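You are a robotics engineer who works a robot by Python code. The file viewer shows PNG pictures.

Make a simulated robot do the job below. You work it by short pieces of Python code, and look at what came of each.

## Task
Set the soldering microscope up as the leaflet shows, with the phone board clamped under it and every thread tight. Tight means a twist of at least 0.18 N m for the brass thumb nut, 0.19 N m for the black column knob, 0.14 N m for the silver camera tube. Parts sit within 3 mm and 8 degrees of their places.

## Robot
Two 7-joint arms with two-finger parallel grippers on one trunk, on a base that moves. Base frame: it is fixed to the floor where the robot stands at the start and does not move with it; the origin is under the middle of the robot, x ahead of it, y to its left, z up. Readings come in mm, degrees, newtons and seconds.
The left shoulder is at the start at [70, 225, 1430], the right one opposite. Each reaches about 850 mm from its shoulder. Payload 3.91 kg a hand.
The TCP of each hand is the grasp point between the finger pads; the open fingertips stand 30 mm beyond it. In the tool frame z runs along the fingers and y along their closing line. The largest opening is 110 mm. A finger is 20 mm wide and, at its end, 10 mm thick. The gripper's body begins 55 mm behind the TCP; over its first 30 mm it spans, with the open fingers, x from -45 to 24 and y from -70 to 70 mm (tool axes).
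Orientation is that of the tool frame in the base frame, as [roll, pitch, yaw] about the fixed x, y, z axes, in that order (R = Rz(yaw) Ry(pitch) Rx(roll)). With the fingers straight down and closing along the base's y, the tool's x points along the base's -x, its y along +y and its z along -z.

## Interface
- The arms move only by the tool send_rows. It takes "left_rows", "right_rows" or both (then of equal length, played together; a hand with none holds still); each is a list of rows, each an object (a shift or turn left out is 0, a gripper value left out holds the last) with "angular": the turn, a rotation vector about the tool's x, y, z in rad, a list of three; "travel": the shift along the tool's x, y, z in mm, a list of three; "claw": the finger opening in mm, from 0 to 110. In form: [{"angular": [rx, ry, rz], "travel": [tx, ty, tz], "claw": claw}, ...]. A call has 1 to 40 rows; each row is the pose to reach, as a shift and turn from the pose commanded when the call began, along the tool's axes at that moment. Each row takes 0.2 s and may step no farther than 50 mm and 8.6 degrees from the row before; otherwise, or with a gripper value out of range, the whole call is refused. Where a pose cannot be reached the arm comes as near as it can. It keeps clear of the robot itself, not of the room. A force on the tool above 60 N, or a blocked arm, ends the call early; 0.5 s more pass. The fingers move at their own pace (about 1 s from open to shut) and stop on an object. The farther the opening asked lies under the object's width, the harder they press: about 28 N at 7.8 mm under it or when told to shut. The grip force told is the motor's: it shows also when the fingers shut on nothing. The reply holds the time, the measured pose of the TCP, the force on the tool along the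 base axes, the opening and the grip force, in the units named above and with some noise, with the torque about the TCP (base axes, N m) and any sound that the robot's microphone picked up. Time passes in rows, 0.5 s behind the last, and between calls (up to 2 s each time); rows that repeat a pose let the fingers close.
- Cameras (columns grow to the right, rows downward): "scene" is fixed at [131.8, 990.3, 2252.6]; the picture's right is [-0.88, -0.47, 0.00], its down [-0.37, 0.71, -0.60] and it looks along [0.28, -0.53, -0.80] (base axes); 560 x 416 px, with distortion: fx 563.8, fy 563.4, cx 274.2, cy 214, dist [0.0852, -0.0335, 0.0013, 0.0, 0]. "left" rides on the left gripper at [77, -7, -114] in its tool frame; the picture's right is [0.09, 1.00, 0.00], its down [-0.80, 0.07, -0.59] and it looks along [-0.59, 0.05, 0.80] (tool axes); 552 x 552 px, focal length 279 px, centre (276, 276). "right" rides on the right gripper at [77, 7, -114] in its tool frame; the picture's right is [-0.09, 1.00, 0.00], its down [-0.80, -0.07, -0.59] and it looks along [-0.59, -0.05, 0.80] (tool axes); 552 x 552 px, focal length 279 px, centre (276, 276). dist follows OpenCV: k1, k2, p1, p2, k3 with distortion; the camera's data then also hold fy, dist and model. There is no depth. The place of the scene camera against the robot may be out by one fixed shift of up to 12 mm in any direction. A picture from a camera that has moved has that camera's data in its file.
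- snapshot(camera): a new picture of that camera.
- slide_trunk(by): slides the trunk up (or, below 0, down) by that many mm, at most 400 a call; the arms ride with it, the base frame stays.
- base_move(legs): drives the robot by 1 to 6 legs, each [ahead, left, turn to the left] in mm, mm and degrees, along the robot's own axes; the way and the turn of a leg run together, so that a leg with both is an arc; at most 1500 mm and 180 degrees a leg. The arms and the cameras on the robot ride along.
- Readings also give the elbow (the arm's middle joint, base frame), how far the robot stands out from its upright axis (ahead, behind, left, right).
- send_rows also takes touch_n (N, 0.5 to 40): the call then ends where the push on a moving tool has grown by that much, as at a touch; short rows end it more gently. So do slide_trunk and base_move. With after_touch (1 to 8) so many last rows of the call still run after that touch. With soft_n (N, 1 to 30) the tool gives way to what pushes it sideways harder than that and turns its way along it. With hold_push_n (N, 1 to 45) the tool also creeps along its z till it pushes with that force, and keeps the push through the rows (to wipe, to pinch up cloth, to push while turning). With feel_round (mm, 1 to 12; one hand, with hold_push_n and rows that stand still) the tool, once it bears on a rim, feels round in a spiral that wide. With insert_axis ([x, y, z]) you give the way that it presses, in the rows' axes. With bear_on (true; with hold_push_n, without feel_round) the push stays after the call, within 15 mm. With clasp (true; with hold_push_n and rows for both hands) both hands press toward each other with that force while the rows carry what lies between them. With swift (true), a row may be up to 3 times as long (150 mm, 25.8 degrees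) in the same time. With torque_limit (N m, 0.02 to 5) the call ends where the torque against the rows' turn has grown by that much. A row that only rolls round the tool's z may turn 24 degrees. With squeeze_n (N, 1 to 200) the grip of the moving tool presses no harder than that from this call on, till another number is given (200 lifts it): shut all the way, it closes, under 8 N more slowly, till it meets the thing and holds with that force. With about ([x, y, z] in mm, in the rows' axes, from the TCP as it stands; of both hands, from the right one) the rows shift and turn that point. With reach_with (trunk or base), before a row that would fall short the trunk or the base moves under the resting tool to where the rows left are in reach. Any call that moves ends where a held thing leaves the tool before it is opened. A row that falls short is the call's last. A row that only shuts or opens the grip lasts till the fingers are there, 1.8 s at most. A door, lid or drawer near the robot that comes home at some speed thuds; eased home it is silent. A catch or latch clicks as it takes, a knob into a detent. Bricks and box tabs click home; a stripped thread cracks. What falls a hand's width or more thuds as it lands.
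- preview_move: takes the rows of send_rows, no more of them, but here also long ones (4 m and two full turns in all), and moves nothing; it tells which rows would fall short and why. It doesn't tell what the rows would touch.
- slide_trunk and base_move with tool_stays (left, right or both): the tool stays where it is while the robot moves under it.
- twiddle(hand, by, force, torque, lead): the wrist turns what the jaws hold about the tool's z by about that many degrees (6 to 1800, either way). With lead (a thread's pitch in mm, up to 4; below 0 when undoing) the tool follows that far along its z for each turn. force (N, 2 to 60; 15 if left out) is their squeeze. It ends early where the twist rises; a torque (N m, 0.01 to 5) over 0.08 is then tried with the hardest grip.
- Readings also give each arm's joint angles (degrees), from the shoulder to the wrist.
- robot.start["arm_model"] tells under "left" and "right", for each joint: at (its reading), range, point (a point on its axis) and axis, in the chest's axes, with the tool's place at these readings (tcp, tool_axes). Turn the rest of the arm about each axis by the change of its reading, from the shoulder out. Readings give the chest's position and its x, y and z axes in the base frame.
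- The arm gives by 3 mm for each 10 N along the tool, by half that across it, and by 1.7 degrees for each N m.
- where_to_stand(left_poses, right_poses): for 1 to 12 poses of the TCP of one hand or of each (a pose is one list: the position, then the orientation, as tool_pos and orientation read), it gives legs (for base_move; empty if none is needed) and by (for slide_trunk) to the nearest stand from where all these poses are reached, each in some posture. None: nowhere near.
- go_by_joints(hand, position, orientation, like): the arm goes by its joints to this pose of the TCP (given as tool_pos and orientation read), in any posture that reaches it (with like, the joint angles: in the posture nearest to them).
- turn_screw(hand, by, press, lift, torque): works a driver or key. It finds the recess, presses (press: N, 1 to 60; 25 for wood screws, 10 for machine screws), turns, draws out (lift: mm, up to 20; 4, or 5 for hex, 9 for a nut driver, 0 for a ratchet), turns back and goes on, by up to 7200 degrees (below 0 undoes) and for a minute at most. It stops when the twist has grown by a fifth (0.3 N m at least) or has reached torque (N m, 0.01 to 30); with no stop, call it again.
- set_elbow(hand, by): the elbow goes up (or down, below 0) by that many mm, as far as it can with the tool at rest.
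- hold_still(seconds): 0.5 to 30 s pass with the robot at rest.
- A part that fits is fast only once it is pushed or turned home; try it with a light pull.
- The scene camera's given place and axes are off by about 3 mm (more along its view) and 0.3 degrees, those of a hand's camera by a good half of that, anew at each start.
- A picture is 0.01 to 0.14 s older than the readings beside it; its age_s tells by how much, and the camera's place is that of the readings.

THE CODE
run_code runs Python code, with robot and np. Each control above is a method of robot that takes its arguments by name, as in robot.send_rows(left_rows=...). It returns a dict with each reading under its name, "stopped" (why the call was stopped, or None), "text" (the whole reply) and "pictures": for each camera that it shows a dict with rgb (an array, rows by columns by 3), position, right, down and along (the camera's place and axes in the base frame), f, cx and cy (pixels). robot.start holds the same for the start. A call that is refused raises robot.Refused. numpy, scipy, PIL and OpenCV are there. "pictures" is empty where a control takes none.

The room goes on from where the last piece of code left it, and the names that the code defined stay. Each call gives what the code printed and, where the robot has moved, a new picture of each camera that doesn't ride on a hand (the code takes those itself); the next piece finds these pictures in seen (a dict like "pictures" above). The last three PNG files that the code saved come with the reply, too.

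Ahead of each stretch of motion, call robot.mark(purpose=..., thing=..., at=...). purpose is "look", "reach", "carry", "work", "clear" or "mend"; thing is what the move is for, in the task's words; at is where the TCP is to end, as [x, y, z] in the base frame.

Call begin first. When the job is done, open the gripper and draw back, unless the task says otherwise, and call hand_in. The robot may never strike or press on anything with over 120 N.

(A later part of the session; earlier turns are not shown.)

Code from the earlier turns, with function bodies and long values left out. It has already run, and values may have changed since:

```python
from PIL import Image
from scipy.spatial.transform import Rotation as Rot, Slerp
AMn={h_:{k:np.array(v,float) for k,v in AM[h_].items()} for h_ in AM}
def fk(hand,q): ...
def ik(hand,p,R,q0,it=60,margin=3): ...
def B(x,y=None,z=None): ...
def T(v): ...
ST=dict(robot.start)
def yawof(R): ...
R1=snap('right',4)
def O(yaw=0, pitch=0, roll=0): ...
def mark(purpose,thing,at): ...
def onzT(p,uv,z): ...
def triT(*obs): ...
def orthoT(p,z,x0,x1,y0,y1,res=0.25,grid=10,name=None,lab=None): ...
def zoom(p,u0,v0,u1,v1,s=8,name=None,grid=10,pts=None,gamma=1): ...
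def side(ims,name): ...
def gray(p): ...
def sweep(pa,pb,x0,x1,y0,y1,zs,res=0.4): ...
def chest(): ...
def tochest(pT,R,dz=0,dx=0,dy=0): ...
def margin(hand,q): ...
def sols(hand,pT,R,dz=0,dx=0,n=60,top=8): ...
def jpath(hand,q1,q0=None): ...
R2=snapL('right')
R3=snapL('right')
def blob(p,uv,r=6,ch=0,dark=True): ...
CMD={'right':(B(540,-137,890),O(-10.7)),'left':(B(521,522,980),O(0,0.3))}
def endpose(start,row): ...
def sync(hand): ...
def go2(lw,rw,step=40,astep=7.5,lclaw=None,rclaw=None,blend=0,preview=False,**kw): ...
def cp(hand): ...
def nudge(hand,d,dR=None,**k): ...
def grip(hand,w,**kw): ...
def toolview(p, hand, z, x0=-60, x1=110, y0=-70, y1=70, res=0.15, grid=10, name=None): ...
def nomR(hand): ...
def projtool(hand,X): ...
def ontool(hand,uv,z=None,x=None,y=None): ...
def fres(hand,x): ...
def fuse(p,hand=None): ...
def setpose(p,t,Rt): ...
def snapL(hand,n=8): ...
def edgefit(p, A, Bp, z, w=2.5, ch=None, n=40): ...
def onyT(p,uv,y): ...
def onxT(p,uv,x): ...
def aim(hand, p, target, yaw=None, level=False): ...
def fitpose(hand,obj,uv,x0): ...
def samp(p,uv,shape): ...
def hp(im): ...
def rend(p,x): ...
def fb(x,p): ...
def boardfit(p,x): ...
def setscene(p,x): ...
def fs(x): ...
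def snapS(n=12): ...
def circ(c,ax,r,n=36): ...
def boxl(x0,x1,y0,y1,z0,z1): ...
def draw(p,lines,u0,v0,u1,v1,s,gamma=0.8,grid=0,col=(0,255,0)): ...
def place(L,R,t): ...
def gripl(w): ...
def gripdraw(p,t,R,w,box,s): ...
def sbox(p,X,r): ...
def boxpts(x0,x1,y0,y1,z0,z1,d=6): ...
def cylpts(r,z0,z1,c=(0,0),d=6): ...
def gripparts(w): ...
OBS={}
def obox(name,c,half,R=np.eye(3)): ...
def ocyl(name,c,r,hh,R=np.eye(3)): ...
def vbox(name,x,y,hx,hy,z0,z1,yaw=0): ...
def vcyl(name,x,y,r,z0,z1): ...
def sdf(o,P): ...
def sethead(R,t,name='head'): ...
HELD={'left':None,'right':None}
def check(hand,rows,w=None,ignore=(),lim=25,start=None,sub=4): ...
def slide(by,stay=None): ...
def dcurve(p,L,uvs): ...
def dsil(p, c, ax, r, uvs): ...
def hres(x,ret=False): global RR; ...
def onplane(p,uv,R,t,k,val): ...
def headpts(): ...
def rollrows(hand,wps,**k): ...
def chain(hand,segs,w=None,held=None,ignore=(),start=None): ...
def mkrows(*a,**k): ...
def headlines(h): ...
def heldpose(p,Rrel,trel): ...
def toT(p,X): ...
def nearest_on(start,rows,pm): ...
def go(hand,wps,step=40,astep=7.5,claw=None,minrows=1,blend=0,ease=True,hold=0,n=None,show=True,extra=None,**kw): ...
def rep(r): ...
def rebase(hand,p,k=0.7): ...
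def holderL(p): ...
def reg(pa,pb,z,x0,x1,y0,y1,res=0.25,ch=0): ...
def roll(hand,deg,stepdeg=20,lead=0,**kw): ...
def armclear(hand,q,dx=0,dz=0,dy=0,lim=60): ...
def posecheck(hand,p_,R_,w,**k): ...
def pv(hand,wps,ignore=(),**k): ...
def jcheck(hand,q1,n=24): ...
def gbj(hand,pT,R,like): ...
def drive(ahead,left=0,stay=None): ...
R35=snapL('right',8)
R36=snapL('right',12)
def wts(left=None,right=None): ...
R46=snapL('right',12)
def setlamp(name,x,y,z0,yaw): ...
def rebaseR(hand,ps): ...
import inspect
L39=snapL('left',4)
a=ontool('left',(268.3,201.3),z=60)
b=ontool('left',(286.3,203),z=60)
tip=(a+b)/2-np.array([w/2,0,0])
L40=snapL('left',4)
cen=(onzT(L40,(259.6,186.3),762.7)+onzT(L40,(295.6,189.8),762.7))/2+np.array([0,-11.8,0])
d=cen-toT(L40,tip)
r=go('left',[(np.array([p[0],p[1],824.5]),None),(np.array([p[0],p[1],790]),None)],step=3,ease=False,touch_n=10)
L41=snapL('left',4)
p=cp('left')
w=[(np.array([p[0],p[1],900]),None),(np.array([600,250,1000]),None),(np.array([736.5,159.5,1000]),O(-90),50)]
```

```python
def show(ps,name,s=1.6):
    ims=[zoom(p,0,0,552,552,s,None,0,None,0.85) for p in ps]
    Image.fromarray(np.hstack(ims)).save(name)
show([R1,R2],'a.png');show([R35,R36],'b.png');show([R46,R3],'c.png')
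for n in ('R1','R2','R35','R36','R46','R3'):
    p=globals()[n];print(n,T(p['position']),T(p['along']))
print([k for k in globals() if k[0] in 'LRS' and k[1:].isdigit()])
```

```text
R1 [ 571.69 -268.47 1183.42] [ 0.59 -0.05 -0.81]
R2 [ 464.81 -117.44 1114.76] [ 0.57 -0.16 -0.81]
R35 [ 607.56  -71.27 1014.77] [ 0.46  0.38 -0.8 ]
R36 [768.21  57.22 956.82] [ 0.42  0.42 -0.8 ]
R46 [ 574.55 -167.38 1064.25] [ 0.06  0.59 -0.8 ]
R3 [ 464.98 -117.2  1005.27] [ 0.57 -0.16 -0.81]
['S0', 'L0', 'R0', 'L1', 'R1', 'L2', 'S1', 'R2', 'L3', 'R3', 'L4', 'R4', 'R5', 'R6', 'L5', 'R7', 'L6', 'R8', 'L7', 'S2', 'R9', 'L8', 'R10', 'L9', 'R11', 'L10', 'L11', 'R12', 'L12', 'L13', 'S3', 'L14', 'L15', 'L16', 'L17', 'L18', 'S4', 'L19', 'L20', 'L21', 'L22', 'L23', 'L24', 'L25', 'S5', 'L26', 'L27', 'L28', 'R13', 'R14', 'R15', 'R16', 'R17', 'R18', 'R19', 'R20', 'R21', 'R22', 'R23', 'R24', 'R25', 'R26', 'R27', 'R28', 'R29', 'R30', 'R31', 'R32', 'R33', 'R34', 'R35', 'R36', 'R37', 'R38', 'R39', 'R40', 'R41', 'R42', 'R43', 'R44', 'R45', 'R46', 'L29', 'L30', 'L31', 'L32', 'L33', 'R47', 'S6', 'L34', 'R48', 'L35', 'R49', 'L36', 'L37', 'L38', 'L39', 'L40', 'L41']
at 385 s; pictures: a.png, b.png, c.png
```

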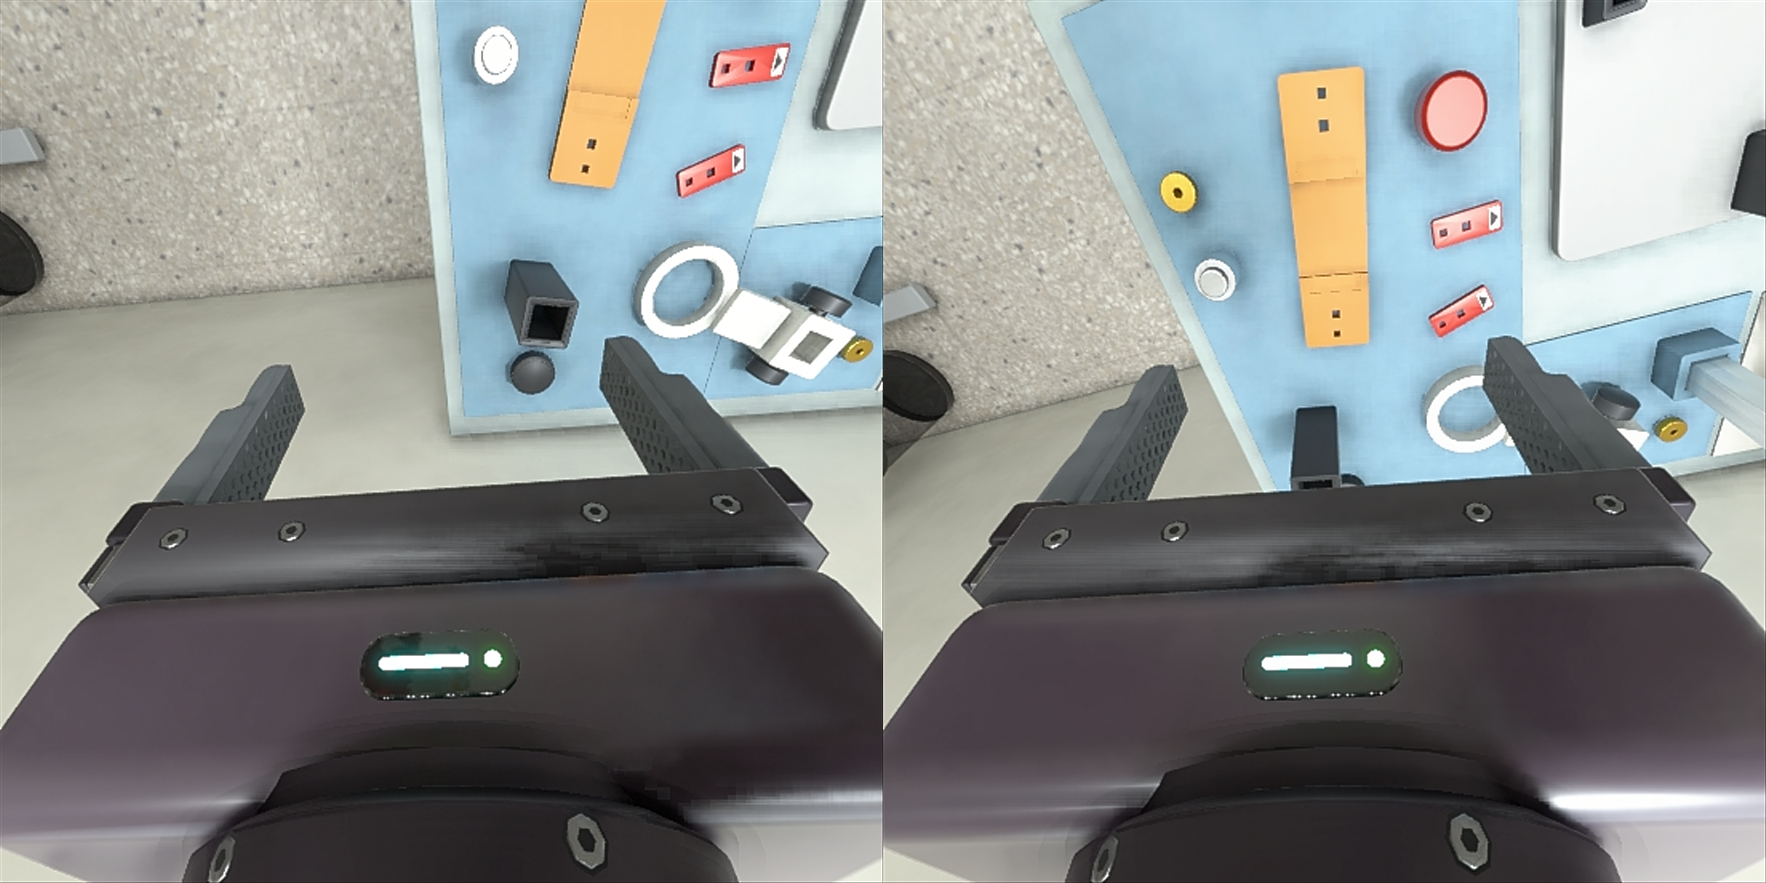

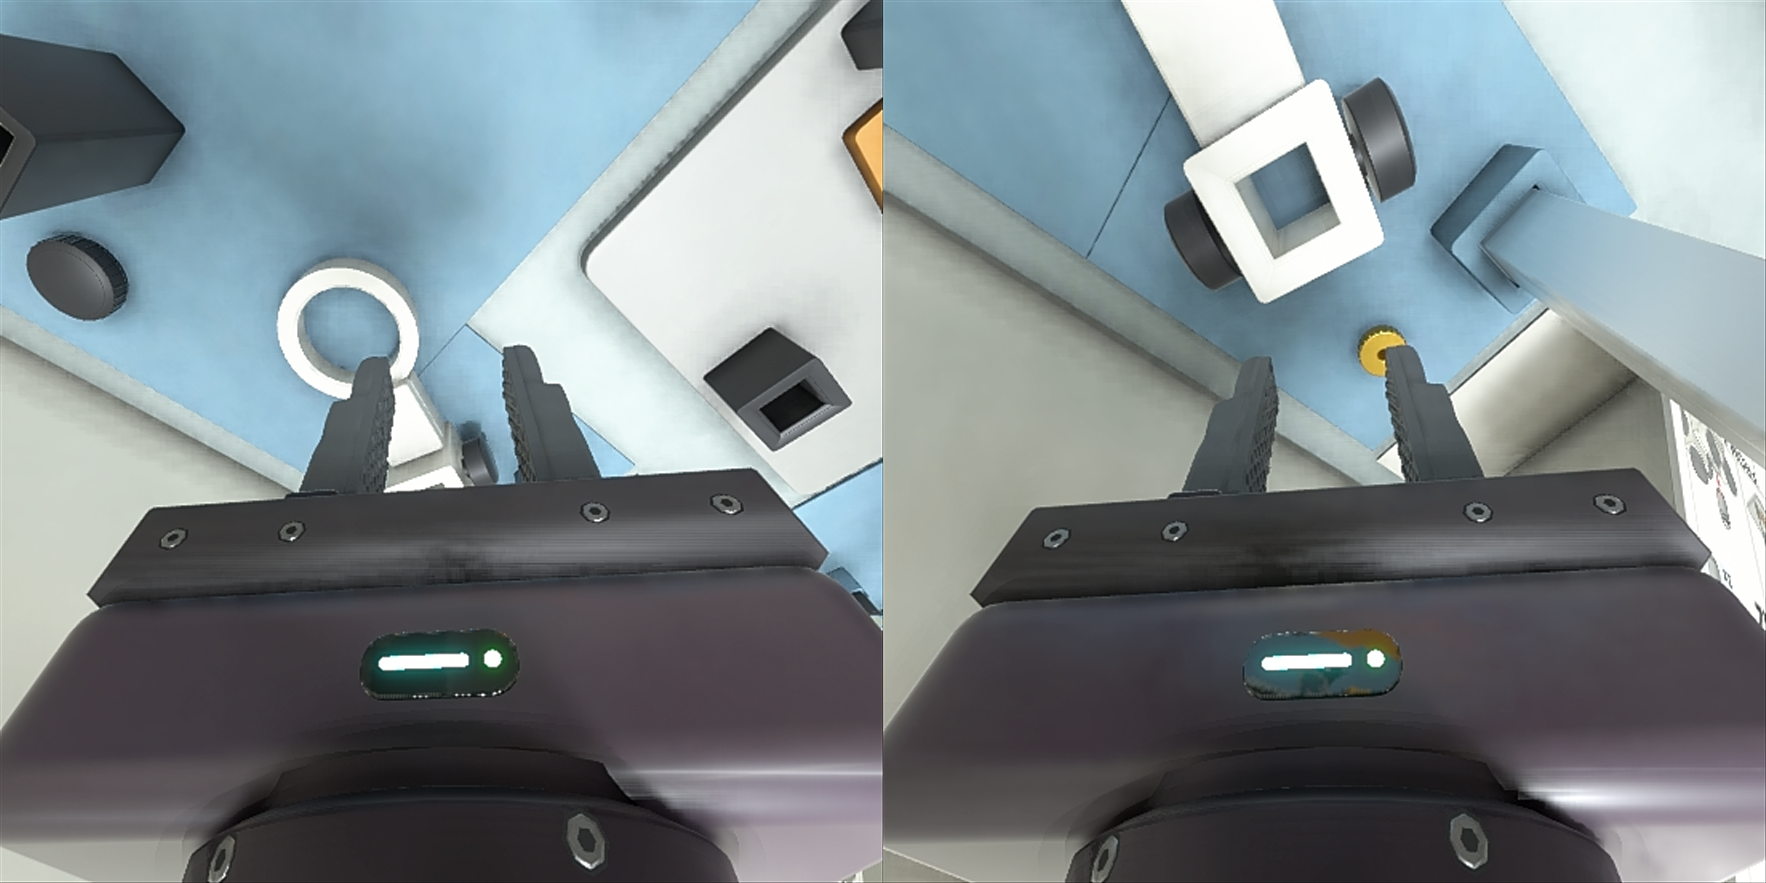

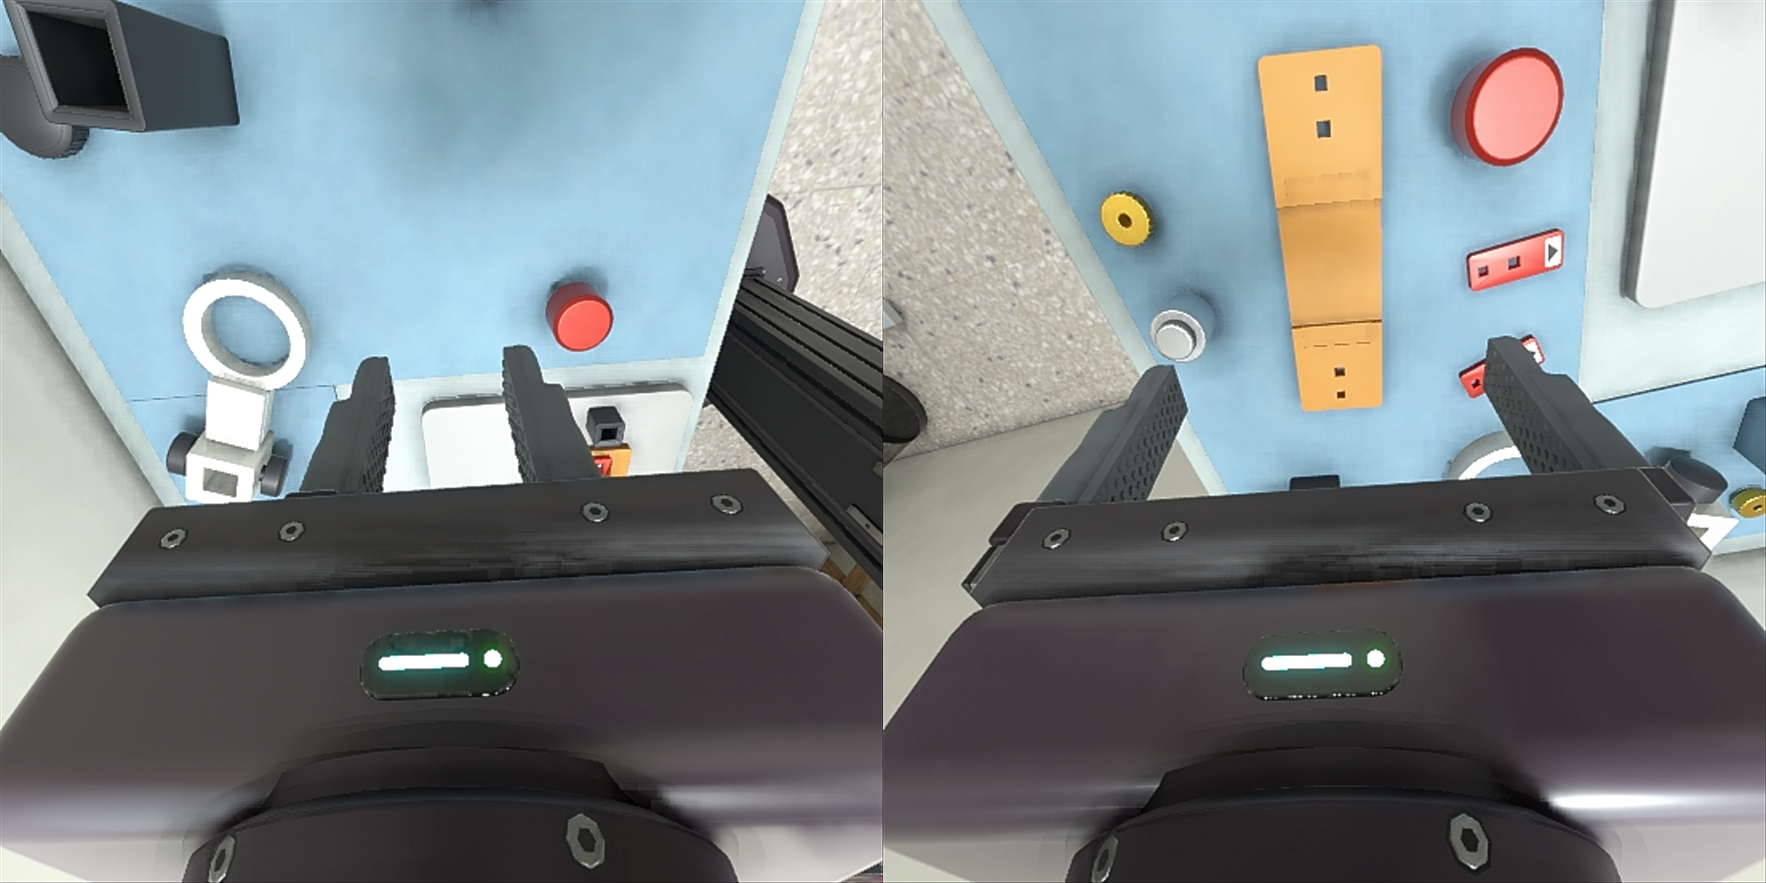

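```python
def tryseq(hand,seq,dz=0,dx=0,dy=0,q0=None,verbose=True):
    q=np.array(ST[hand+'_joint angles'] if q0 is None else q0,float);res=[];pp,RR=T(CMD[hand][0])+[dx,dy,dz],CMD[hand][1]
    if q0 is not None:
        c,A=chest();c=c+B(dx,dy,dz);x,R_,_,_=fk(hand,q);pp,RR=T(c+A@x),A@R_
    for pT,R in seq:
        pT=np.array(pT,float);sl=Slerp([0,1],Rot.from_matrix([RR,R]))
        for s in np.linspace(0,1,9)[1:]:
            q,ok=ik(hand,*tochest(pp+(pT-pp)*s,sl(s).as_matrix(),dz,dx,dy),q)
        pp,RR=pT,R
        res.append((ok,int(margin(hand,q).min()),np.round(q).astype(int).tolist()))
    if verbose:
        print(hand,'dz',dz,'dx',dx,'dy',dy)
        for s_,r_ in zip(seq,res): print('    ',np.round(s_[0]).tolist(),np.round(yawof(s_[1])).tolist(),r_)
    return res
Lseq=[((736.5,159.5,985),O(-90)),((736.5,159.5,905),O(-90)),((580,189.5,985),O(-90)),((580,189.5,912),O(-90)),((771,34,756),O(-115.5)),((537,189.5,1002),O(-180))]
Rseq=[((717,-194,845),O(95)),((717,-194,1000),O(95)),((580,189.5,1090),O(90)),((580,189.5,906),O(90)),((771,34,900),O(170)),((771,34,756),O(244.5)),((537,189.5,1002),O(180)),((537,189.5,922),O(180)),((815,-190,757),O(90)),((580,189.5,990),O(90))]
for dz,dx in((0,0),(0,50),(0,100),(-50,50)):
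    tryseq('left',Lseq,dz,dx);tryseq('right',Rseq,dz,dx)
print(AMn['left']['range'],AMn['right']['range'])
```

```text
left dz 0 dx 0 dy 0
     [736.0, 160.0, 985.0] [0.0, 0.0, -90.0] (True, 4, [86, 0, -99, 61, -80, 1, 62])
     [736.0, 160.0, 905.0] [0.0, 0.0, -90.0] (True, 11, [79, -3, -105, 53, -72, -1, 58])
     [580.0, 190.0, 985.0] [0.0, 0.0, -90.0] (True, 3, [86, 14, -99, 105, -81, -7, 91])
     [580.0, 190.0, 912.0] [0.0, 0.0, -90.0] (True, 10, [79, 13, -106, 98, -73, -13, 85])
     [771, 34, 756] [0.0, 0.0, -115.0] (False, 3, [50, -20, -20, 9, -36, -67, -43])
     [537.0, 190.0, 1002.0] [0.0, 0.0, -180.0] (False, 3, [-3, 9, -45, 124, 10, -112, -143])
right dz 0 dx 0 dy 0
     [717, -194, 845] [0.0, 0.0, 95.0] (True, 28, [78, 49, -114, 69, -56, 4, 17])
     [717, -194, 1000] [0.0, 0.0, 95.0] (True, 8, [96, 59, -110, 84, -76, 5, 20])
     [580.0, 190.0, 1090.0] [0.0, 0.0, 90.0] (True, 3, [105, 15, -98, 112, -81, 12, 96])
     [580.0, 190.0, 906.0] [0.0, 0.0, 90.0] (True, 19, [86, 10, -115, 99, -65, -8, 88])
     [771, 34, 900] [0.0, 0.0, 170.0] (True, 7, [97, 14, -140, 71, -45, 20, -17])
     [771, 34, 756] [0.0, 0.0, -115.0] (True, 3, [73, 3, -144, 42, -37, 23, -96])
     [537.0, 190.0, 1002.0] [0.0, 0.0, 180.0] (True, 7, [94, 13, -104, 116, -76, -3, 12])
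     [537.0, 190.0, 922.0] [0.0, 0.0, 180.0] (True, 15, [86, 11, -113, 108, -69, -11, 6])
     [815, -190, 757] [0.0, 0.0, 90.0] (False, 3, [59, 12, -144, 5, -34, 46, 35])
     [580.0, 190.0, 990.0] [0.0, 0.0, 90.0] (True, 3, [87, 15, -100, 106, -81, -6, 91])
left dz 0 dx 50 dy 0
     [736.0, 160.0, 985.0] [0.0, 0.0, -90.0] (True, 3, [85, 5, -98, 76, -81, -3, 72])
     [736.0, 160.0, 905.0] [0.0, 0.0, -90.0] (True, 11, [78, 2, -103, 69, -73, -6, 67])
     [580.0, 190.0, 985.0] [0.0, 0.0, -90.0] (True, 3, [86, 14, -101, 114, -81, -9, 101])
     [580.0, 190.0, 912.0] [0.0, 0.0, -90.0] (True, 10, [79, 12, -108, 107, -73, -16, 94])
     [771, 34, 756] [0.0, 0.0, -115.0] (False, 3, [44, -20, -31, 17, -44, -67, -32])
     [537.0, 190.0, 1002.0] [0.0, 0.0, -180.0] (False, 3, [-28, -20, -20, 129, -60, -112, -114])
right dz 0 dx 50 dy 0
     [717, -194, 845] [0.0, 0.0, 95.0] (True, 29, [78, 58, -115, 82, -54, -2, 20])
     [717, -194, 1000] [0.0, 0.0, 95.0] (True, 7, [96, 68, -109, 97, -77, 1, 23])
     [580.0, 190.0, 1090.0] [0.0, 0.0, 90.0] (True, 3, [105, 15, -96, 121, -81, 11, 106])
     [580.0, 190.0, 906.0] [0.0, 0.0, 90.0] (True, 18, [86, 9, -116, 108, -65, -12, 97])
     [771, 34, 900] [0.0, 0.0, 170.0] (True, 8, [100, 19, -139, 85, -45, 13, -13])
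     [771, 34, 756] [0.0, 0.0, -115.0] (True, 3, [78, 9, -144, 61, -34, 13, -91])
     [537.0, 190.0, 1002.0] [0.0, 0.0, 180.0] (True, 9, [95, 10, -106, 124, -75, -4, 22])
     [537.0, 190.0, 922.0] [0.0, 0.0, 180.0] (True, 16, [87, 8, -116, 116, -67, -14, 16])
     [815, -190, 757] [0.0, 0.0, 90.0] (True, 24, [65, 25, -122, 28, -46, 22, 19])
     [580.0, 190.0, 990.0] [0.0, 0.0, 90.0] (True, 3, [87, 14, -101, 115, -81, -8, 101])
left dz 0 dx 100 dy 0
     [736.0, 160.0, 985.0] [0.0, 0.0, -90.0] (True, 3, [86, 8, -98, 89, -81, -4, 81])
     [736.0, 160.0, 905.0] [0.0, 0.0, -90.0] (True, 11, [78, 6, -105, 82, -73, -9, 76])
     [580.0, 190.0, 985.0] [0.0, 0.0, -90.0] (True, 3, [86, 11, -102, 122, -81, -10, 111])
     [580.0, 190.0, 912.0] [0.0, 0.0, -90.0] (True, 10, [79, 10, -111, 114, -73, -19, 104])
     [771, 34, 756] [0.0, 0.0, -115.0] (False, 3, [31, -20, -38, 34, -24, -73, -47])
     [537.0, 190.0, 1002.0] [0.0, 0.0, -180.0] (False, 3, [-7, 21, -59, 136, 12, -112, -128])
right dz 0 dx 100 dy 0
     [717, -194, 845] [0.0, 0.0, 95.0] (True, 30, [78, 66, -116, 93, -53, -7, 21])
     [717, -194, 1000] [0.0, 0.0, 95.0] (True, 5, [96, 77, -108, 108, -78, -2, 25])
     [580.0, 190.0, 1090.0] [0.0, 0.0, 90.0] (True, 3, [104, 12, -93, 129, -81, 11, 117])
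     [580.0, 190.0, 906.0] [0.0, 0.0, 90.0] (True, 18, [85, 7, -118, 114, -66, -16, 105])
     [771, 34, 900] [0.0, 0.0, 170.0] (True, 7, [102, 23, -140, 97, -44, 6, -8])
     [771, 34, 756] [0.0, 0.0, -115.0] (True, 3, [80, 14, -144, 74, -33, 4, -87])
     [537.0, 190.0, 1002.0] [0.0, 0.0, 180.0] (True, 7, [94, 6, -105, 130, -76, -6, 33])
     [537.0, 190.0, 922.0] [0.0, 0.0, 180.0] (True, 15, [85, 4, -117, 121, -69, -18, 25])
     [815, -190, 757] [0.0, 0.0, 90.0] (True, 23, [69, 38, -124, 53, -42, 11, 25])
     [580.0, 190.0, 990.0] [0.0, 0.0, 90.0] (True, 3, [87, 11, -102, 123, -81, -9, 111])
left dz -50 dx 50 dy 0
     [736.0, 160.0, 985.0] [0.0, 0.0, -90.0] (True, 3, [94, 5, -100, 81, -81, 6, 75])
     [736.0, 160.0, 905.0] [0.0, 0.0, -90.0] (True, 10, [87, 3, -106, 76, -74, 1, 73])
     [580.0, 190.0, 985.0] [0.0, 0.0, -90.0] (True, 3, [95, 14, -99, 118, -81, 1, 104])
     [580.0, 190.0, 912.0] [0.0, 0.0, -90.0] (True, 9, [88, 12, -107, 113, -75, -9, 100])
     [771, 34, 756] [0.0, 0.0, -115.0] (False, 3, [33, -20, -29, 40, -28, -81, -50])
     [537.0, 190.0, 1002.0] [0.0, 0.0, -180.0] (False, 3, [-31, -20, -23, 136, -55, -112, -120])
right dz -50 dx 50 dy 0
     [717, -194, 845] [0.0, 0.0, 95.0] (True, 22, [84, 62, -113, 88, -61, -2, 21])
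     [717, -194, 1000] [0.0, 0.0, 95.0] (True, 3, [110, 68, -117, 99, -81, 6, 25])
     [580.0, 190.0, 1090.0] [0.0, 0.0, 90.0] (True, 6, [116, 16, -95, 122, -78, 22, 108])
     [580.0, 190.0, 906.0] [0.0, 0.0, 90.0] (True, 19, [96, 9, -116, 114, -64, -4, 103])
     [771, 34, 900] [0.0, 0.0, 170.0] (True, 6, [108, 20, -141, 91, -45, 17, -10])
     [771, 34, 756] [0.0, 0.0, -115.0] (True, 3, [87, 12, -144, 72, -36, 12, -88])
     [537.0, 190.0, 1002.0] [0.0, 0.0, 180.0] (True, 11, [106, 11, -103, 128, -73, 6, 26])
     [537.0, 190.0, 922.0] [0.0, 0.0, 180.0] (True, 17, [97, 7, -114, 122, -67, -6, 22])
     [815, -190, 757] [0.0, 0.0, 90.0] (True, 21, [75, 33, -126, 47, -48, 18, 24])
     [580.0, 190.0, 990.0] [0.0, 0.0, 90.0] (True, 3, [96, 14, -99, 119, -81, 2, 104])
[[ -66.  170.]
 [ -23.  147.]
 [-147.  147.]
 [   2.  144.]
 [ -84.   84.]
 [-115.  115.]
 [-172.  172.]] [[ -66.  170.]
 [ -23.  147.]
 [-147.  147.]
 [   2.  144.]
 [ -84.   84.]
 [-115.  115.]
 [-172.  172.]]
at 385 s; pictures: none, as the robot has not moved
```

```python
mark('clear','left lamp',[457,316,905])
grip('left',46)
p=cp('left')
w=[(np.array([p[0],p[1],905]),None)]
d=pv('left',w,ignore=('lampL','lampsock'))
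if d>3:
    go('left',w,step=35)
    L42=snapL('left',3)
    mark('reach','column',[736.5,159.5,990])
    r=drive(70);print(r['stopped'])
    L43=snapL('left',4);R50=snapL('right',4)
    show([L42,L43],'a.png');show([R50],'b.png')
```

```text
t 385.5 stopped: None | 
left T [455.31 315.79 798.2 ] rpy [ -0.2   0.1 -89.8] F [ 0.15 -0.17  0.2 ] M [0.022, -0.005, 0.0] w 46.4 0.0 q [62, 35, -120, 113, -53, -38, 72]
4 rows: every row is in reach
clear: left []
t 386.9 stopped: None | 
left T [455.95 316.89 905.7 ] rpy [ -0.1   0.1 -89.6] F [ 0.01 -0.41  0.  ] M [0.024, -0.014, 0.01] w 46.4 0.0 q [73, 38, -112, 131, -73, -31, 90]
  fused left [457.09 316.37 905.07] [ -0.14   0.11 -89.67] cmd [456.51 316.13 905.  ] [  0.   0. -90.]
t 388.6 stopped: None | 
base [285.75 192.34   0.  ] -14.7
left T [527.17 316.39 905.2 ] rpy [ -0.    0.2 -89.7] F [ 0.71 -0.33 -0.9 ] M [0.005, 0.022, -0.01] w 46.4 0.1 q [73, 38, -112, 131, -73, -32, 91]
right T [651.47 -91.25 949.7 ] rpy [ 0.1 -0.3 90. ] F [-0.52 -0.76  0.5 ] M [0.056, -0.016, 0.01] w 39.5 0.1 q [88, 68, -110, 120, -71, -12, 49]
None
  fused left [527.16 316.42 905.48] [  0.03   0.19 -89.76] cmd [527.17 316.39 905.2 ] [  0.    0.  -89.5]
  fused right [650.79 -91.61 949.9 ] [ 0.09 -0.31 89.99] cmd [651.47 -91.25 949.7 ] [ 0.   0.  90.5]
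at 389 s; pictures: scene, a.png, b.png
```

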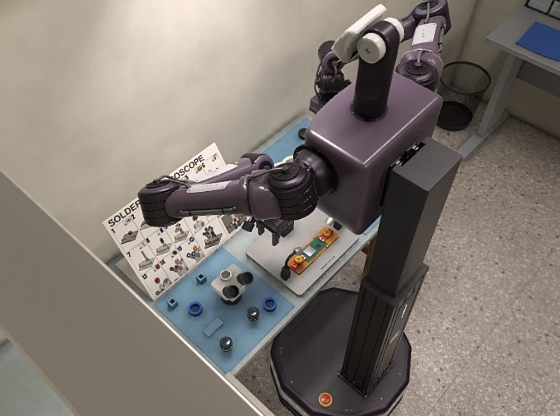

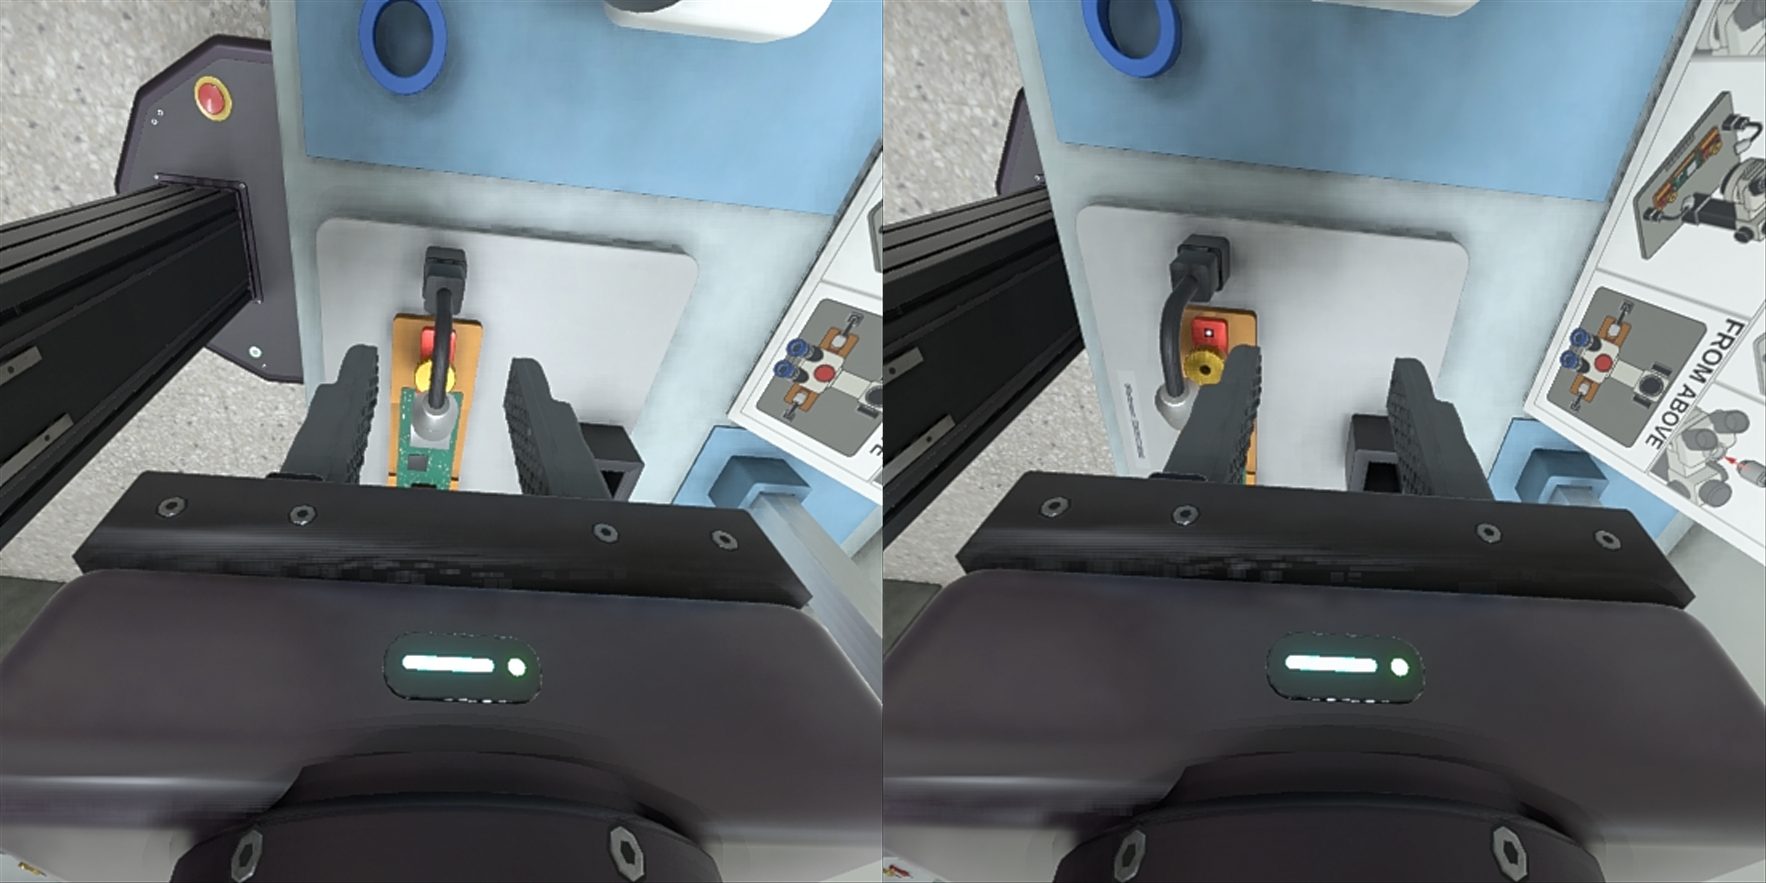

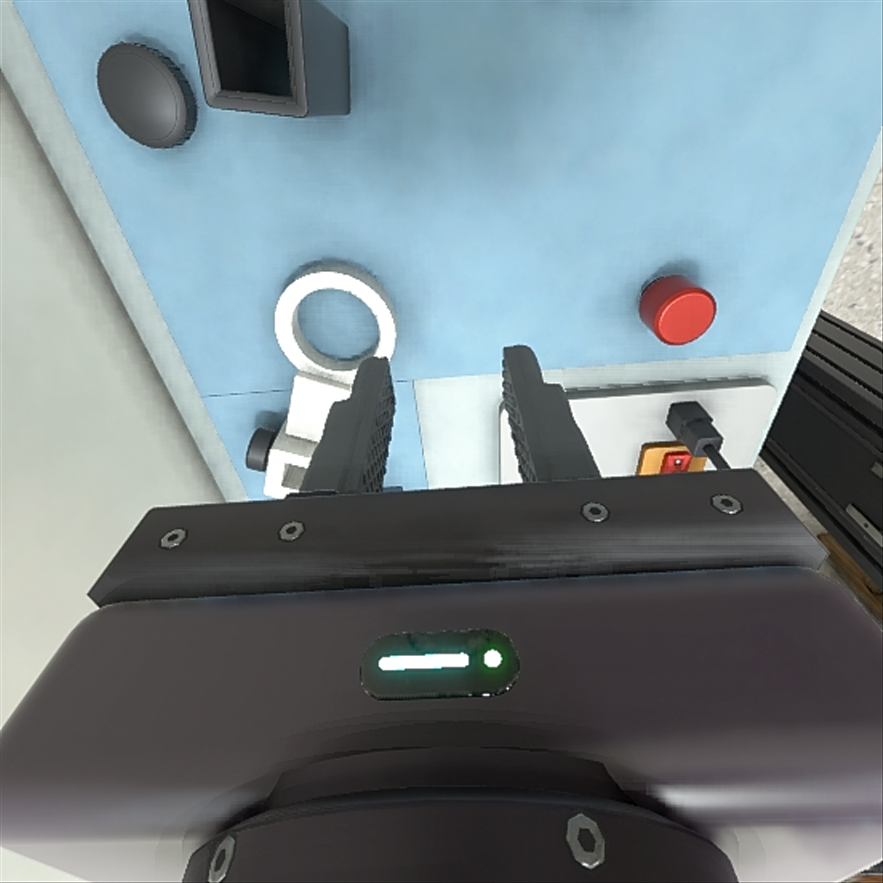

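```python
CMD['left']=(B([527.0,316.2,905]),O(-90));CMD['right']=(B([650.8,-91.5,950]),O(90))
w=[(np.array([640,230,990]),None),(np.array([736.5,161,992]),O(-90),54)]
d=pv('left',w,blend=60)
if d>8:
    go('left',w,blend=60)
    L44=snapL('left',6);show([L44],'a.png');zoom(L44,200,120,360,320,5,'b.png',grid=10,gamma=0.9)
```

```text
9 rows: every row is in reach
clear: left [(16.4, 'fingers', 'column', 'row 8/9')]
t 390.9 stopped: None | 
left T [737.   160.92 991.6 ] rpy [ -0.1   0.4 -89.8] F [-0.35  0.53  0.2 ] M [-0.019, -0.005, -0.01] w 54.2 0.0 q [97, 4, -112, 87, -69, 8, 83]
  fused left [737.7  160.53 992.54] [ -0.11   0.31 -89.77] cmd [736.5 161.  992. ] [  0.   0. -90.]
at 391 s; pictures: scene, a.png, b.png
```

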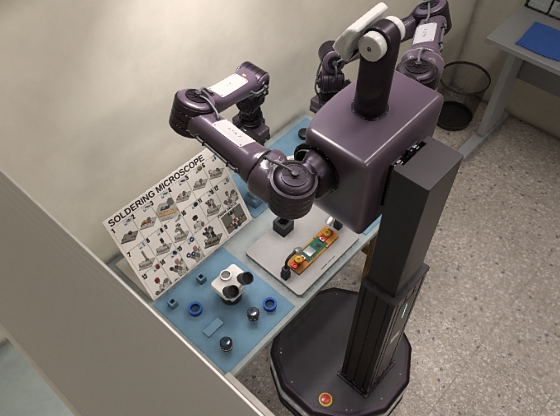

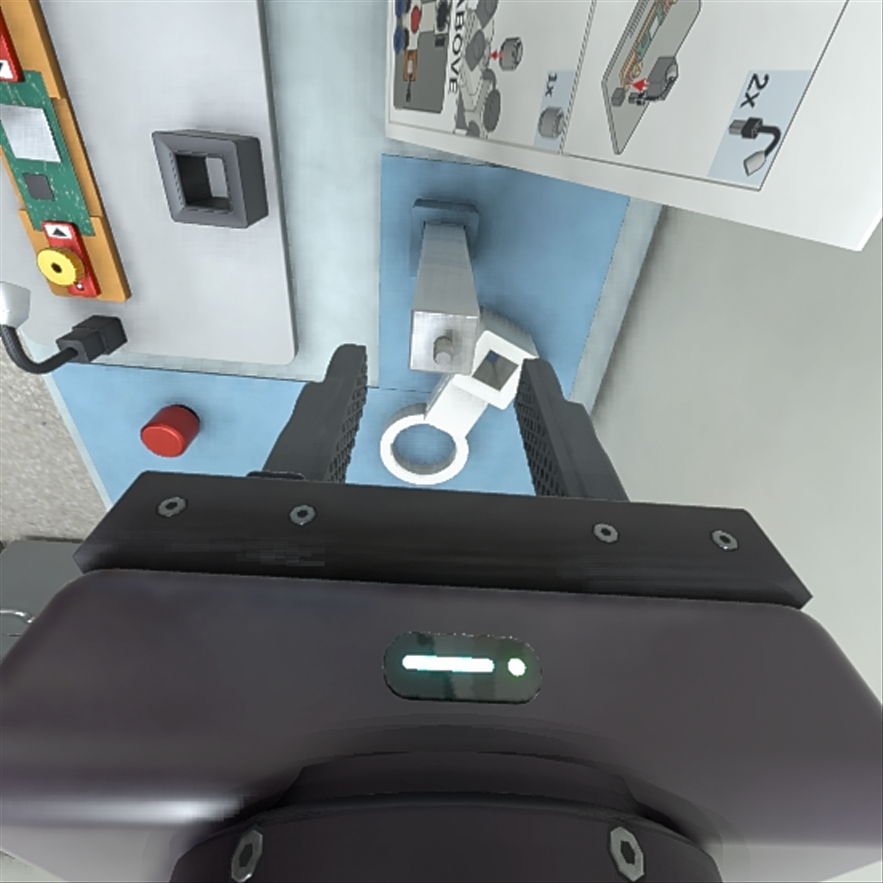

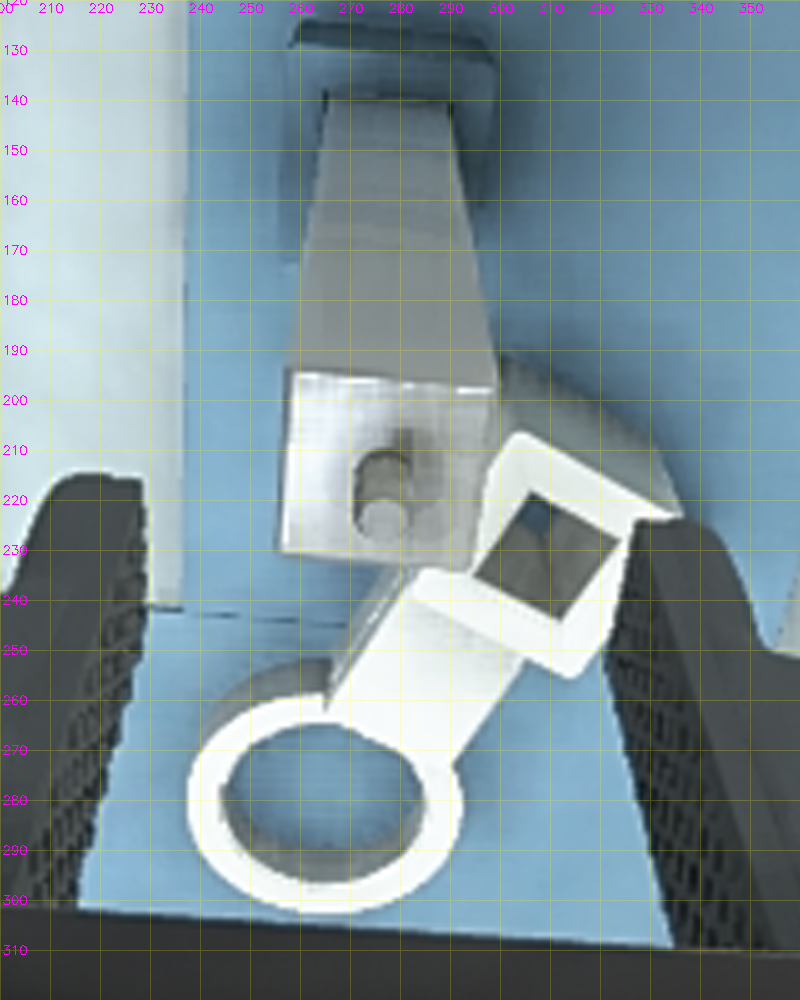

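```python
C=[(257,193.3),(299.7,197.3),(294.5,233.3),(255.7,230)]
for z in (920,930,940):
    P=np.array([onzT(L44,c,z) for c in C]);print(z,P.mean(0),[round(float(np.linalg.norm(P[i]-P[(i+1)%4])),1) for i in range(4)],np.degrees(np.arctan2(*(P[1]-P[0])[[1,0]])),np.degrees(np.arctan2(*(P[2]-P[3])[[1,0]])))
for z in (750,755,760,765):
    a,b=onzT(L44,(265.3,139.5),z),onzT(L44,(289.7,141),z);print(z,a,b,np.linalg.norm(a-b))
zoom(L44,80,65,180,155,9,'a.png',grid=10,gamma=0.7)
zoom(L44,245,110,315,245,7,'b.png',grid=10,gamma=0.9)
```

```text
920 [738.32 154.99 920.  ] [29.5, 27.8, 29.0, 27.8] -0.20318120773287957 -0.11780553158094842
930 [737.91 159.34 930.  ] [27.9, 26.3, 27.5, 26.3] -0.20318120773287593 -0.11780553158102681
940 [737.49 163.7  940.  ] [26.3, 24.8, 25.9, 24.8] -0.20318120773293288 -0.11780553158092572
750 [723.44 172.41 750.  ] [752.04 173.42 750.  ] 28.612599650525453
755 [723.54 173.3  755.  ] [751.74 174.31 755.  ] 28.21209614404875
760 [723.64 174.2  760.  ] [751.44 175.19 760.  ] 27.81159263757193
765 [723.74 175.1  765.  ] [751.14 176.07 765.  ] 27.41108913109522
at 391 s; pictures: a.png, b.png
```

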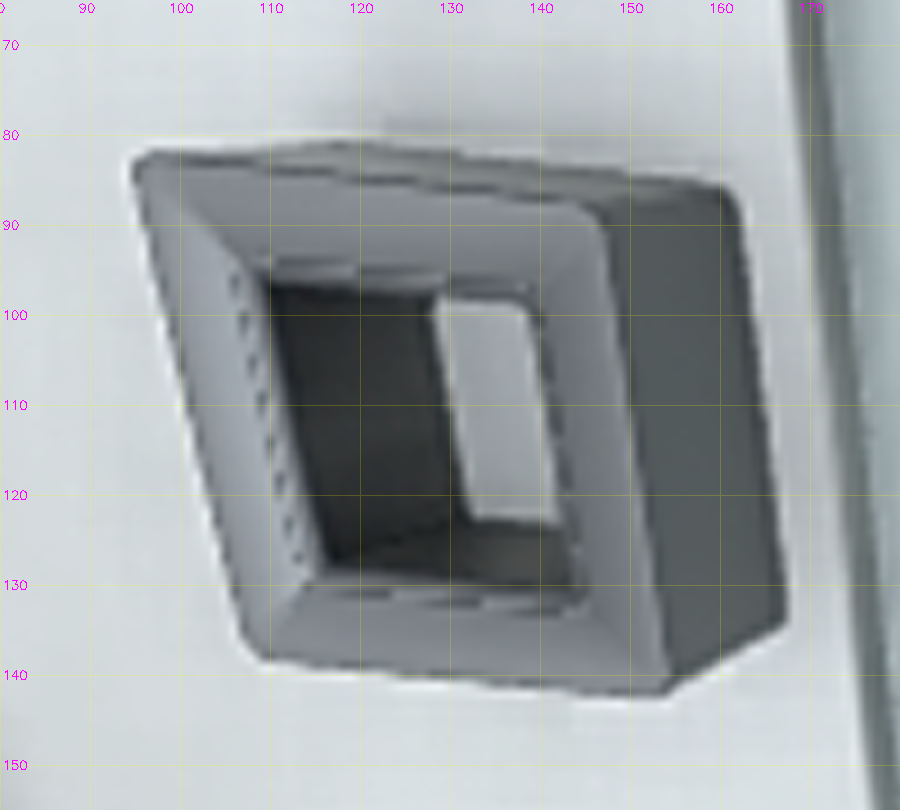

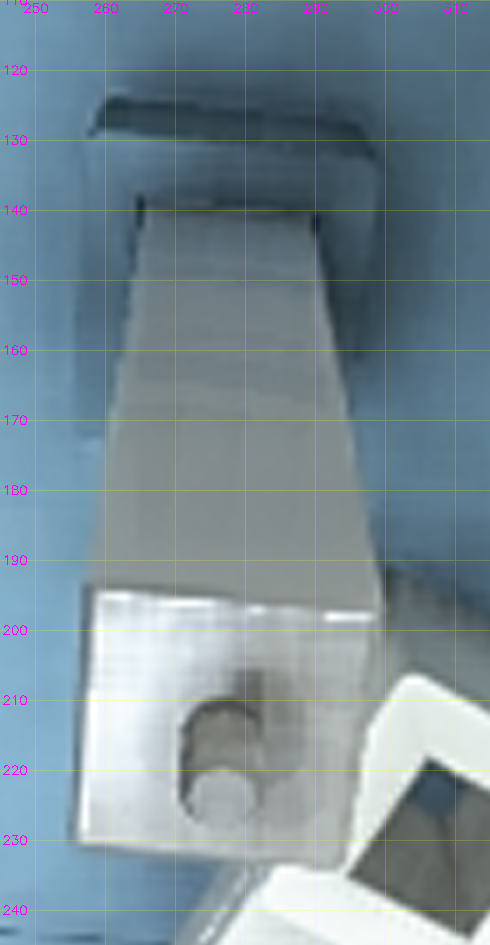

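```python
H=[(109.5,96.3),(140,98.5),(143.7,130),(116,127.5)]
for z in (778,782,786):
    P=np.array([onzT(L44,c,z) for c in H]);print(z,P.mean(0),[round(float(np.linalg.norm(P[i]-P[(i+1)%4])),1) for i in range(4)])
P=np.array([onzT(L44,c,786) for c in [(94,81.3),(147,88),(154.2,142.8),(107.8,138)]]);print(P,P.mean(0))
mark('reach','column',[737.8,159.5,908])
w=[(np.array([736.9,159.7,965]),None),(np.array([736.9,159.7,908]),None)]
d=pv('left',w,ignore=('column',),step=25)
if d>5:
    r=go('left',w,step=25)
    L45=snapL('left',4);zoom(L45,170,100,390,330,4,'a.png',grid=10,gamma=0.9)
```

```text
778 [581.38 188.74 778.  ] [29.9, 28.5, 28.6, 27.8]
782 [583.19 189.32 782.  ] [29.5, 28.1, 28.3, 27.5]
786 [585.  189.9 786. ] [29.2, 27.8, 27.9, 27.1]
[[559.4  214.12 786.  ]
 [608.38 213.34 786.  ]
 [607.29 164.93 786.  ]
 [559.57 165.18 786.  ]] [583.66 189.39 786.  ]
5 rows: every row is in reach
clear: left []
t 392.3 stopped: None | 
left T [735.93 159.91 907.7 ] rpy [ -0.    0.4 -89.8] F [ 0.54 -0.48  0.3 ] M [-0.009, -0.044, -0.03] w 54.2 0.0 q [90, 0, -119, 80, -61, 4, 81]
  fused left [736.89 159.86 907.57] [ -0.02   0.34 -89.78] cmd [736.9 159.7 908. ] [  0.   0. -90.]
at 392 s; pictures: scene, a.png
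```

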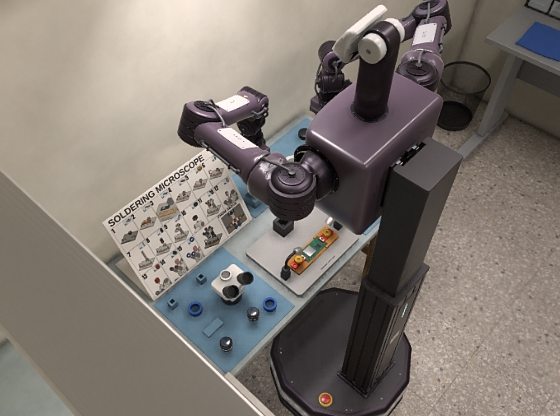

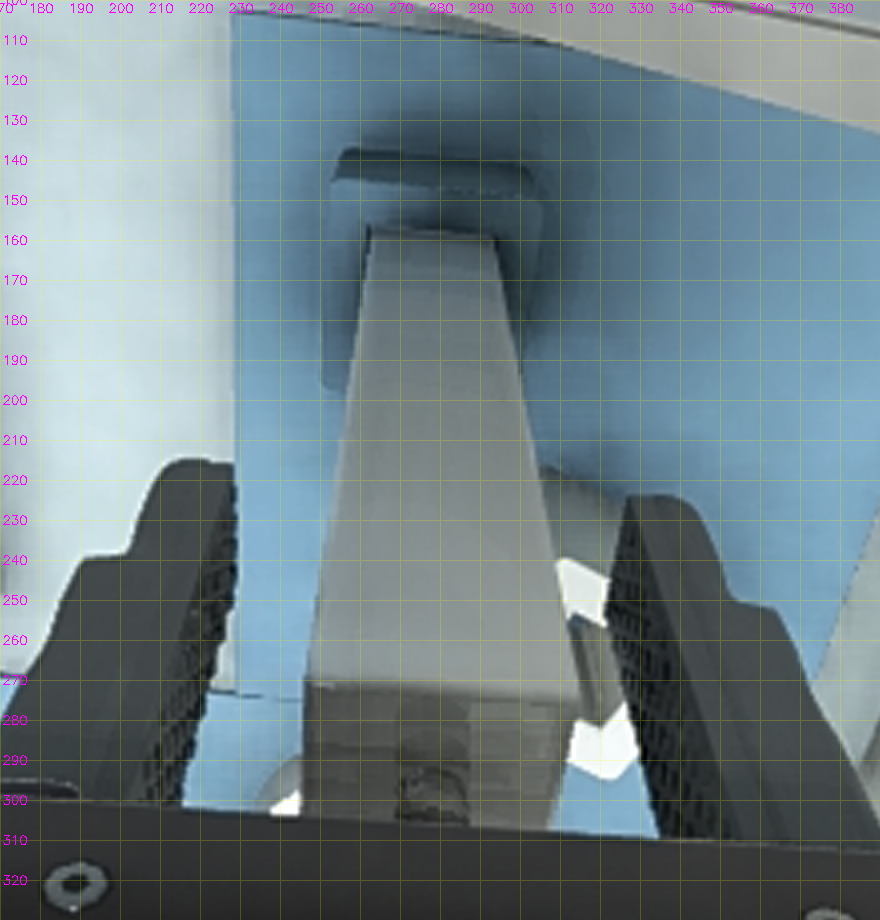

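```python
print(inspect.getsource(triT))
a=triT([(L44,(257,193.3)),(L45,(246,269))]);b=triT([(L44,(299.7,197.3)),(L45,(315.5,275.3))]);print(a,b)
for z in (928,930,932): print(z,onzT(L45,(246,269),z),onzT(L45,(315.5,275.3),z))
print(onzT(L45,(262.3,157.7),756),onzT(L45,(293.3,159.7),756))
```

```text
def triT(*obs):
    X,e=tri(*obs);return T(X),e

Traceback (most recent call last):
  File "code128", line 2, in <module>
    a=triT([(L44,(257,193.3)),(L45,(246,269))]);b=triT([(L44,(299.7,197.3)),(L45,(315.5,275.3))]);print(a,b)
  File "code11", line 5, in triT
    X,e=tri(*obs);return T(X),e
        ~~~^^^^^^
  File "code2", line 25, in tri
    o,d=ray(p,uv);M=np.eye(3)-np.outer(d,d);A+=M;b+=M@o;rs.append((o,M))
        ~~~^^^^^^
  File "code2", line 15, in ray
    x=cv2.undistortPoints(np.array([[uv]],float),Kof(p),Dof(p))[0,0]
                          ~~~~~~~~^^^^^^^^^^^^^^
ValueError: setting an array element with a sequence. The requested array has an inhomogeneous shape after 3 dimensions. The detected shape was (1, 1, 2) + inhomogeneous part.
at 392 s; pictures: none, as the robot has not moved
```

```python
a=triT((L44,(257,193.3)),(L45,(246,269)));b=triT((L44,(299.7,197.3)),(L45,(315.5,275.3)));print(a,b)
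for z in (928,930,932): print(z,onzT(L45,(246,269),z),onzT(L45,(315.5,275.3),z))
print(onzT(L45,(262.3,157.7),756),onzT(L45,(293.3,159.7),756))
```

```text
(array([723.83, 174.06, 934.18]), [0.2, 0.2]) (array([750.89, 174.08, 934.8 ]), [0.3, 0.3])
928 [723.25 169.74 928.  ] [752.27 169.18 928.  ]
930 [723.38 171.15 930.  ] [751.78 170.59 930.  ]
932 [723.52 172.55 932.  ] [751.3 172.  932. ]
[723.02 172.95 756.  ] [751.11 173.8  756.  ]
at 392 s; pictures: none, as the robot has not moved
```

```python
grip('left',0)
L46=snapL('left',4)
HELD['left']=boxpts(-14,14,-14,14,-27,183,7)
OBS.pop('column')
mark('carry','column',[583,189.5,913])
p=cp('left')
w=[(np.array([p[0],p[1],955]),None)]
if ST['left_grip_width']>20:
    r=go('left',w,step=15)
    L47=snapL('left',6);side_=np.hstack([zoom(L46,200,100,360,330,4,None,10),zoom(L47,200,100,360,330,4,None,10)]);Image.fromarray(side_).save('a.png')
```

```text
t 393.8 stopped: None | 
left T [736.29 159.69 908.2 ] rpy [ -0.1   0.2 -89.8] F [-0.43 -0.32  0.  ] M [-0.019, -0.046, -0.01] w 27.8 28.0 q [90, 1, -119, 80, -61, 4, 81]
  fused left [737.7  159.98 907.97] [ -0.04   0.19 -89.83] cmd [736.9 159.7 908. ] [  0.   0. -90.]
t 395.2 stopped: None | 
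left T [737.24 161.19 955.1 ] rpy [ -0.1   0.3 -89.8] F [-0.65 -0.28 -3.8 ] M [-0.007, -0.012, -0.01] w 27.8 28.1 q [94, 3, -115, 85, -66, 6, 82]
  fused left [737.55 160.68 955.57] [ -0.01   0.27 -89.76] cmd [736.9 159.7 955. ] [  0.   0. -90.]
at 395 s; pictures: scene, a.png
```

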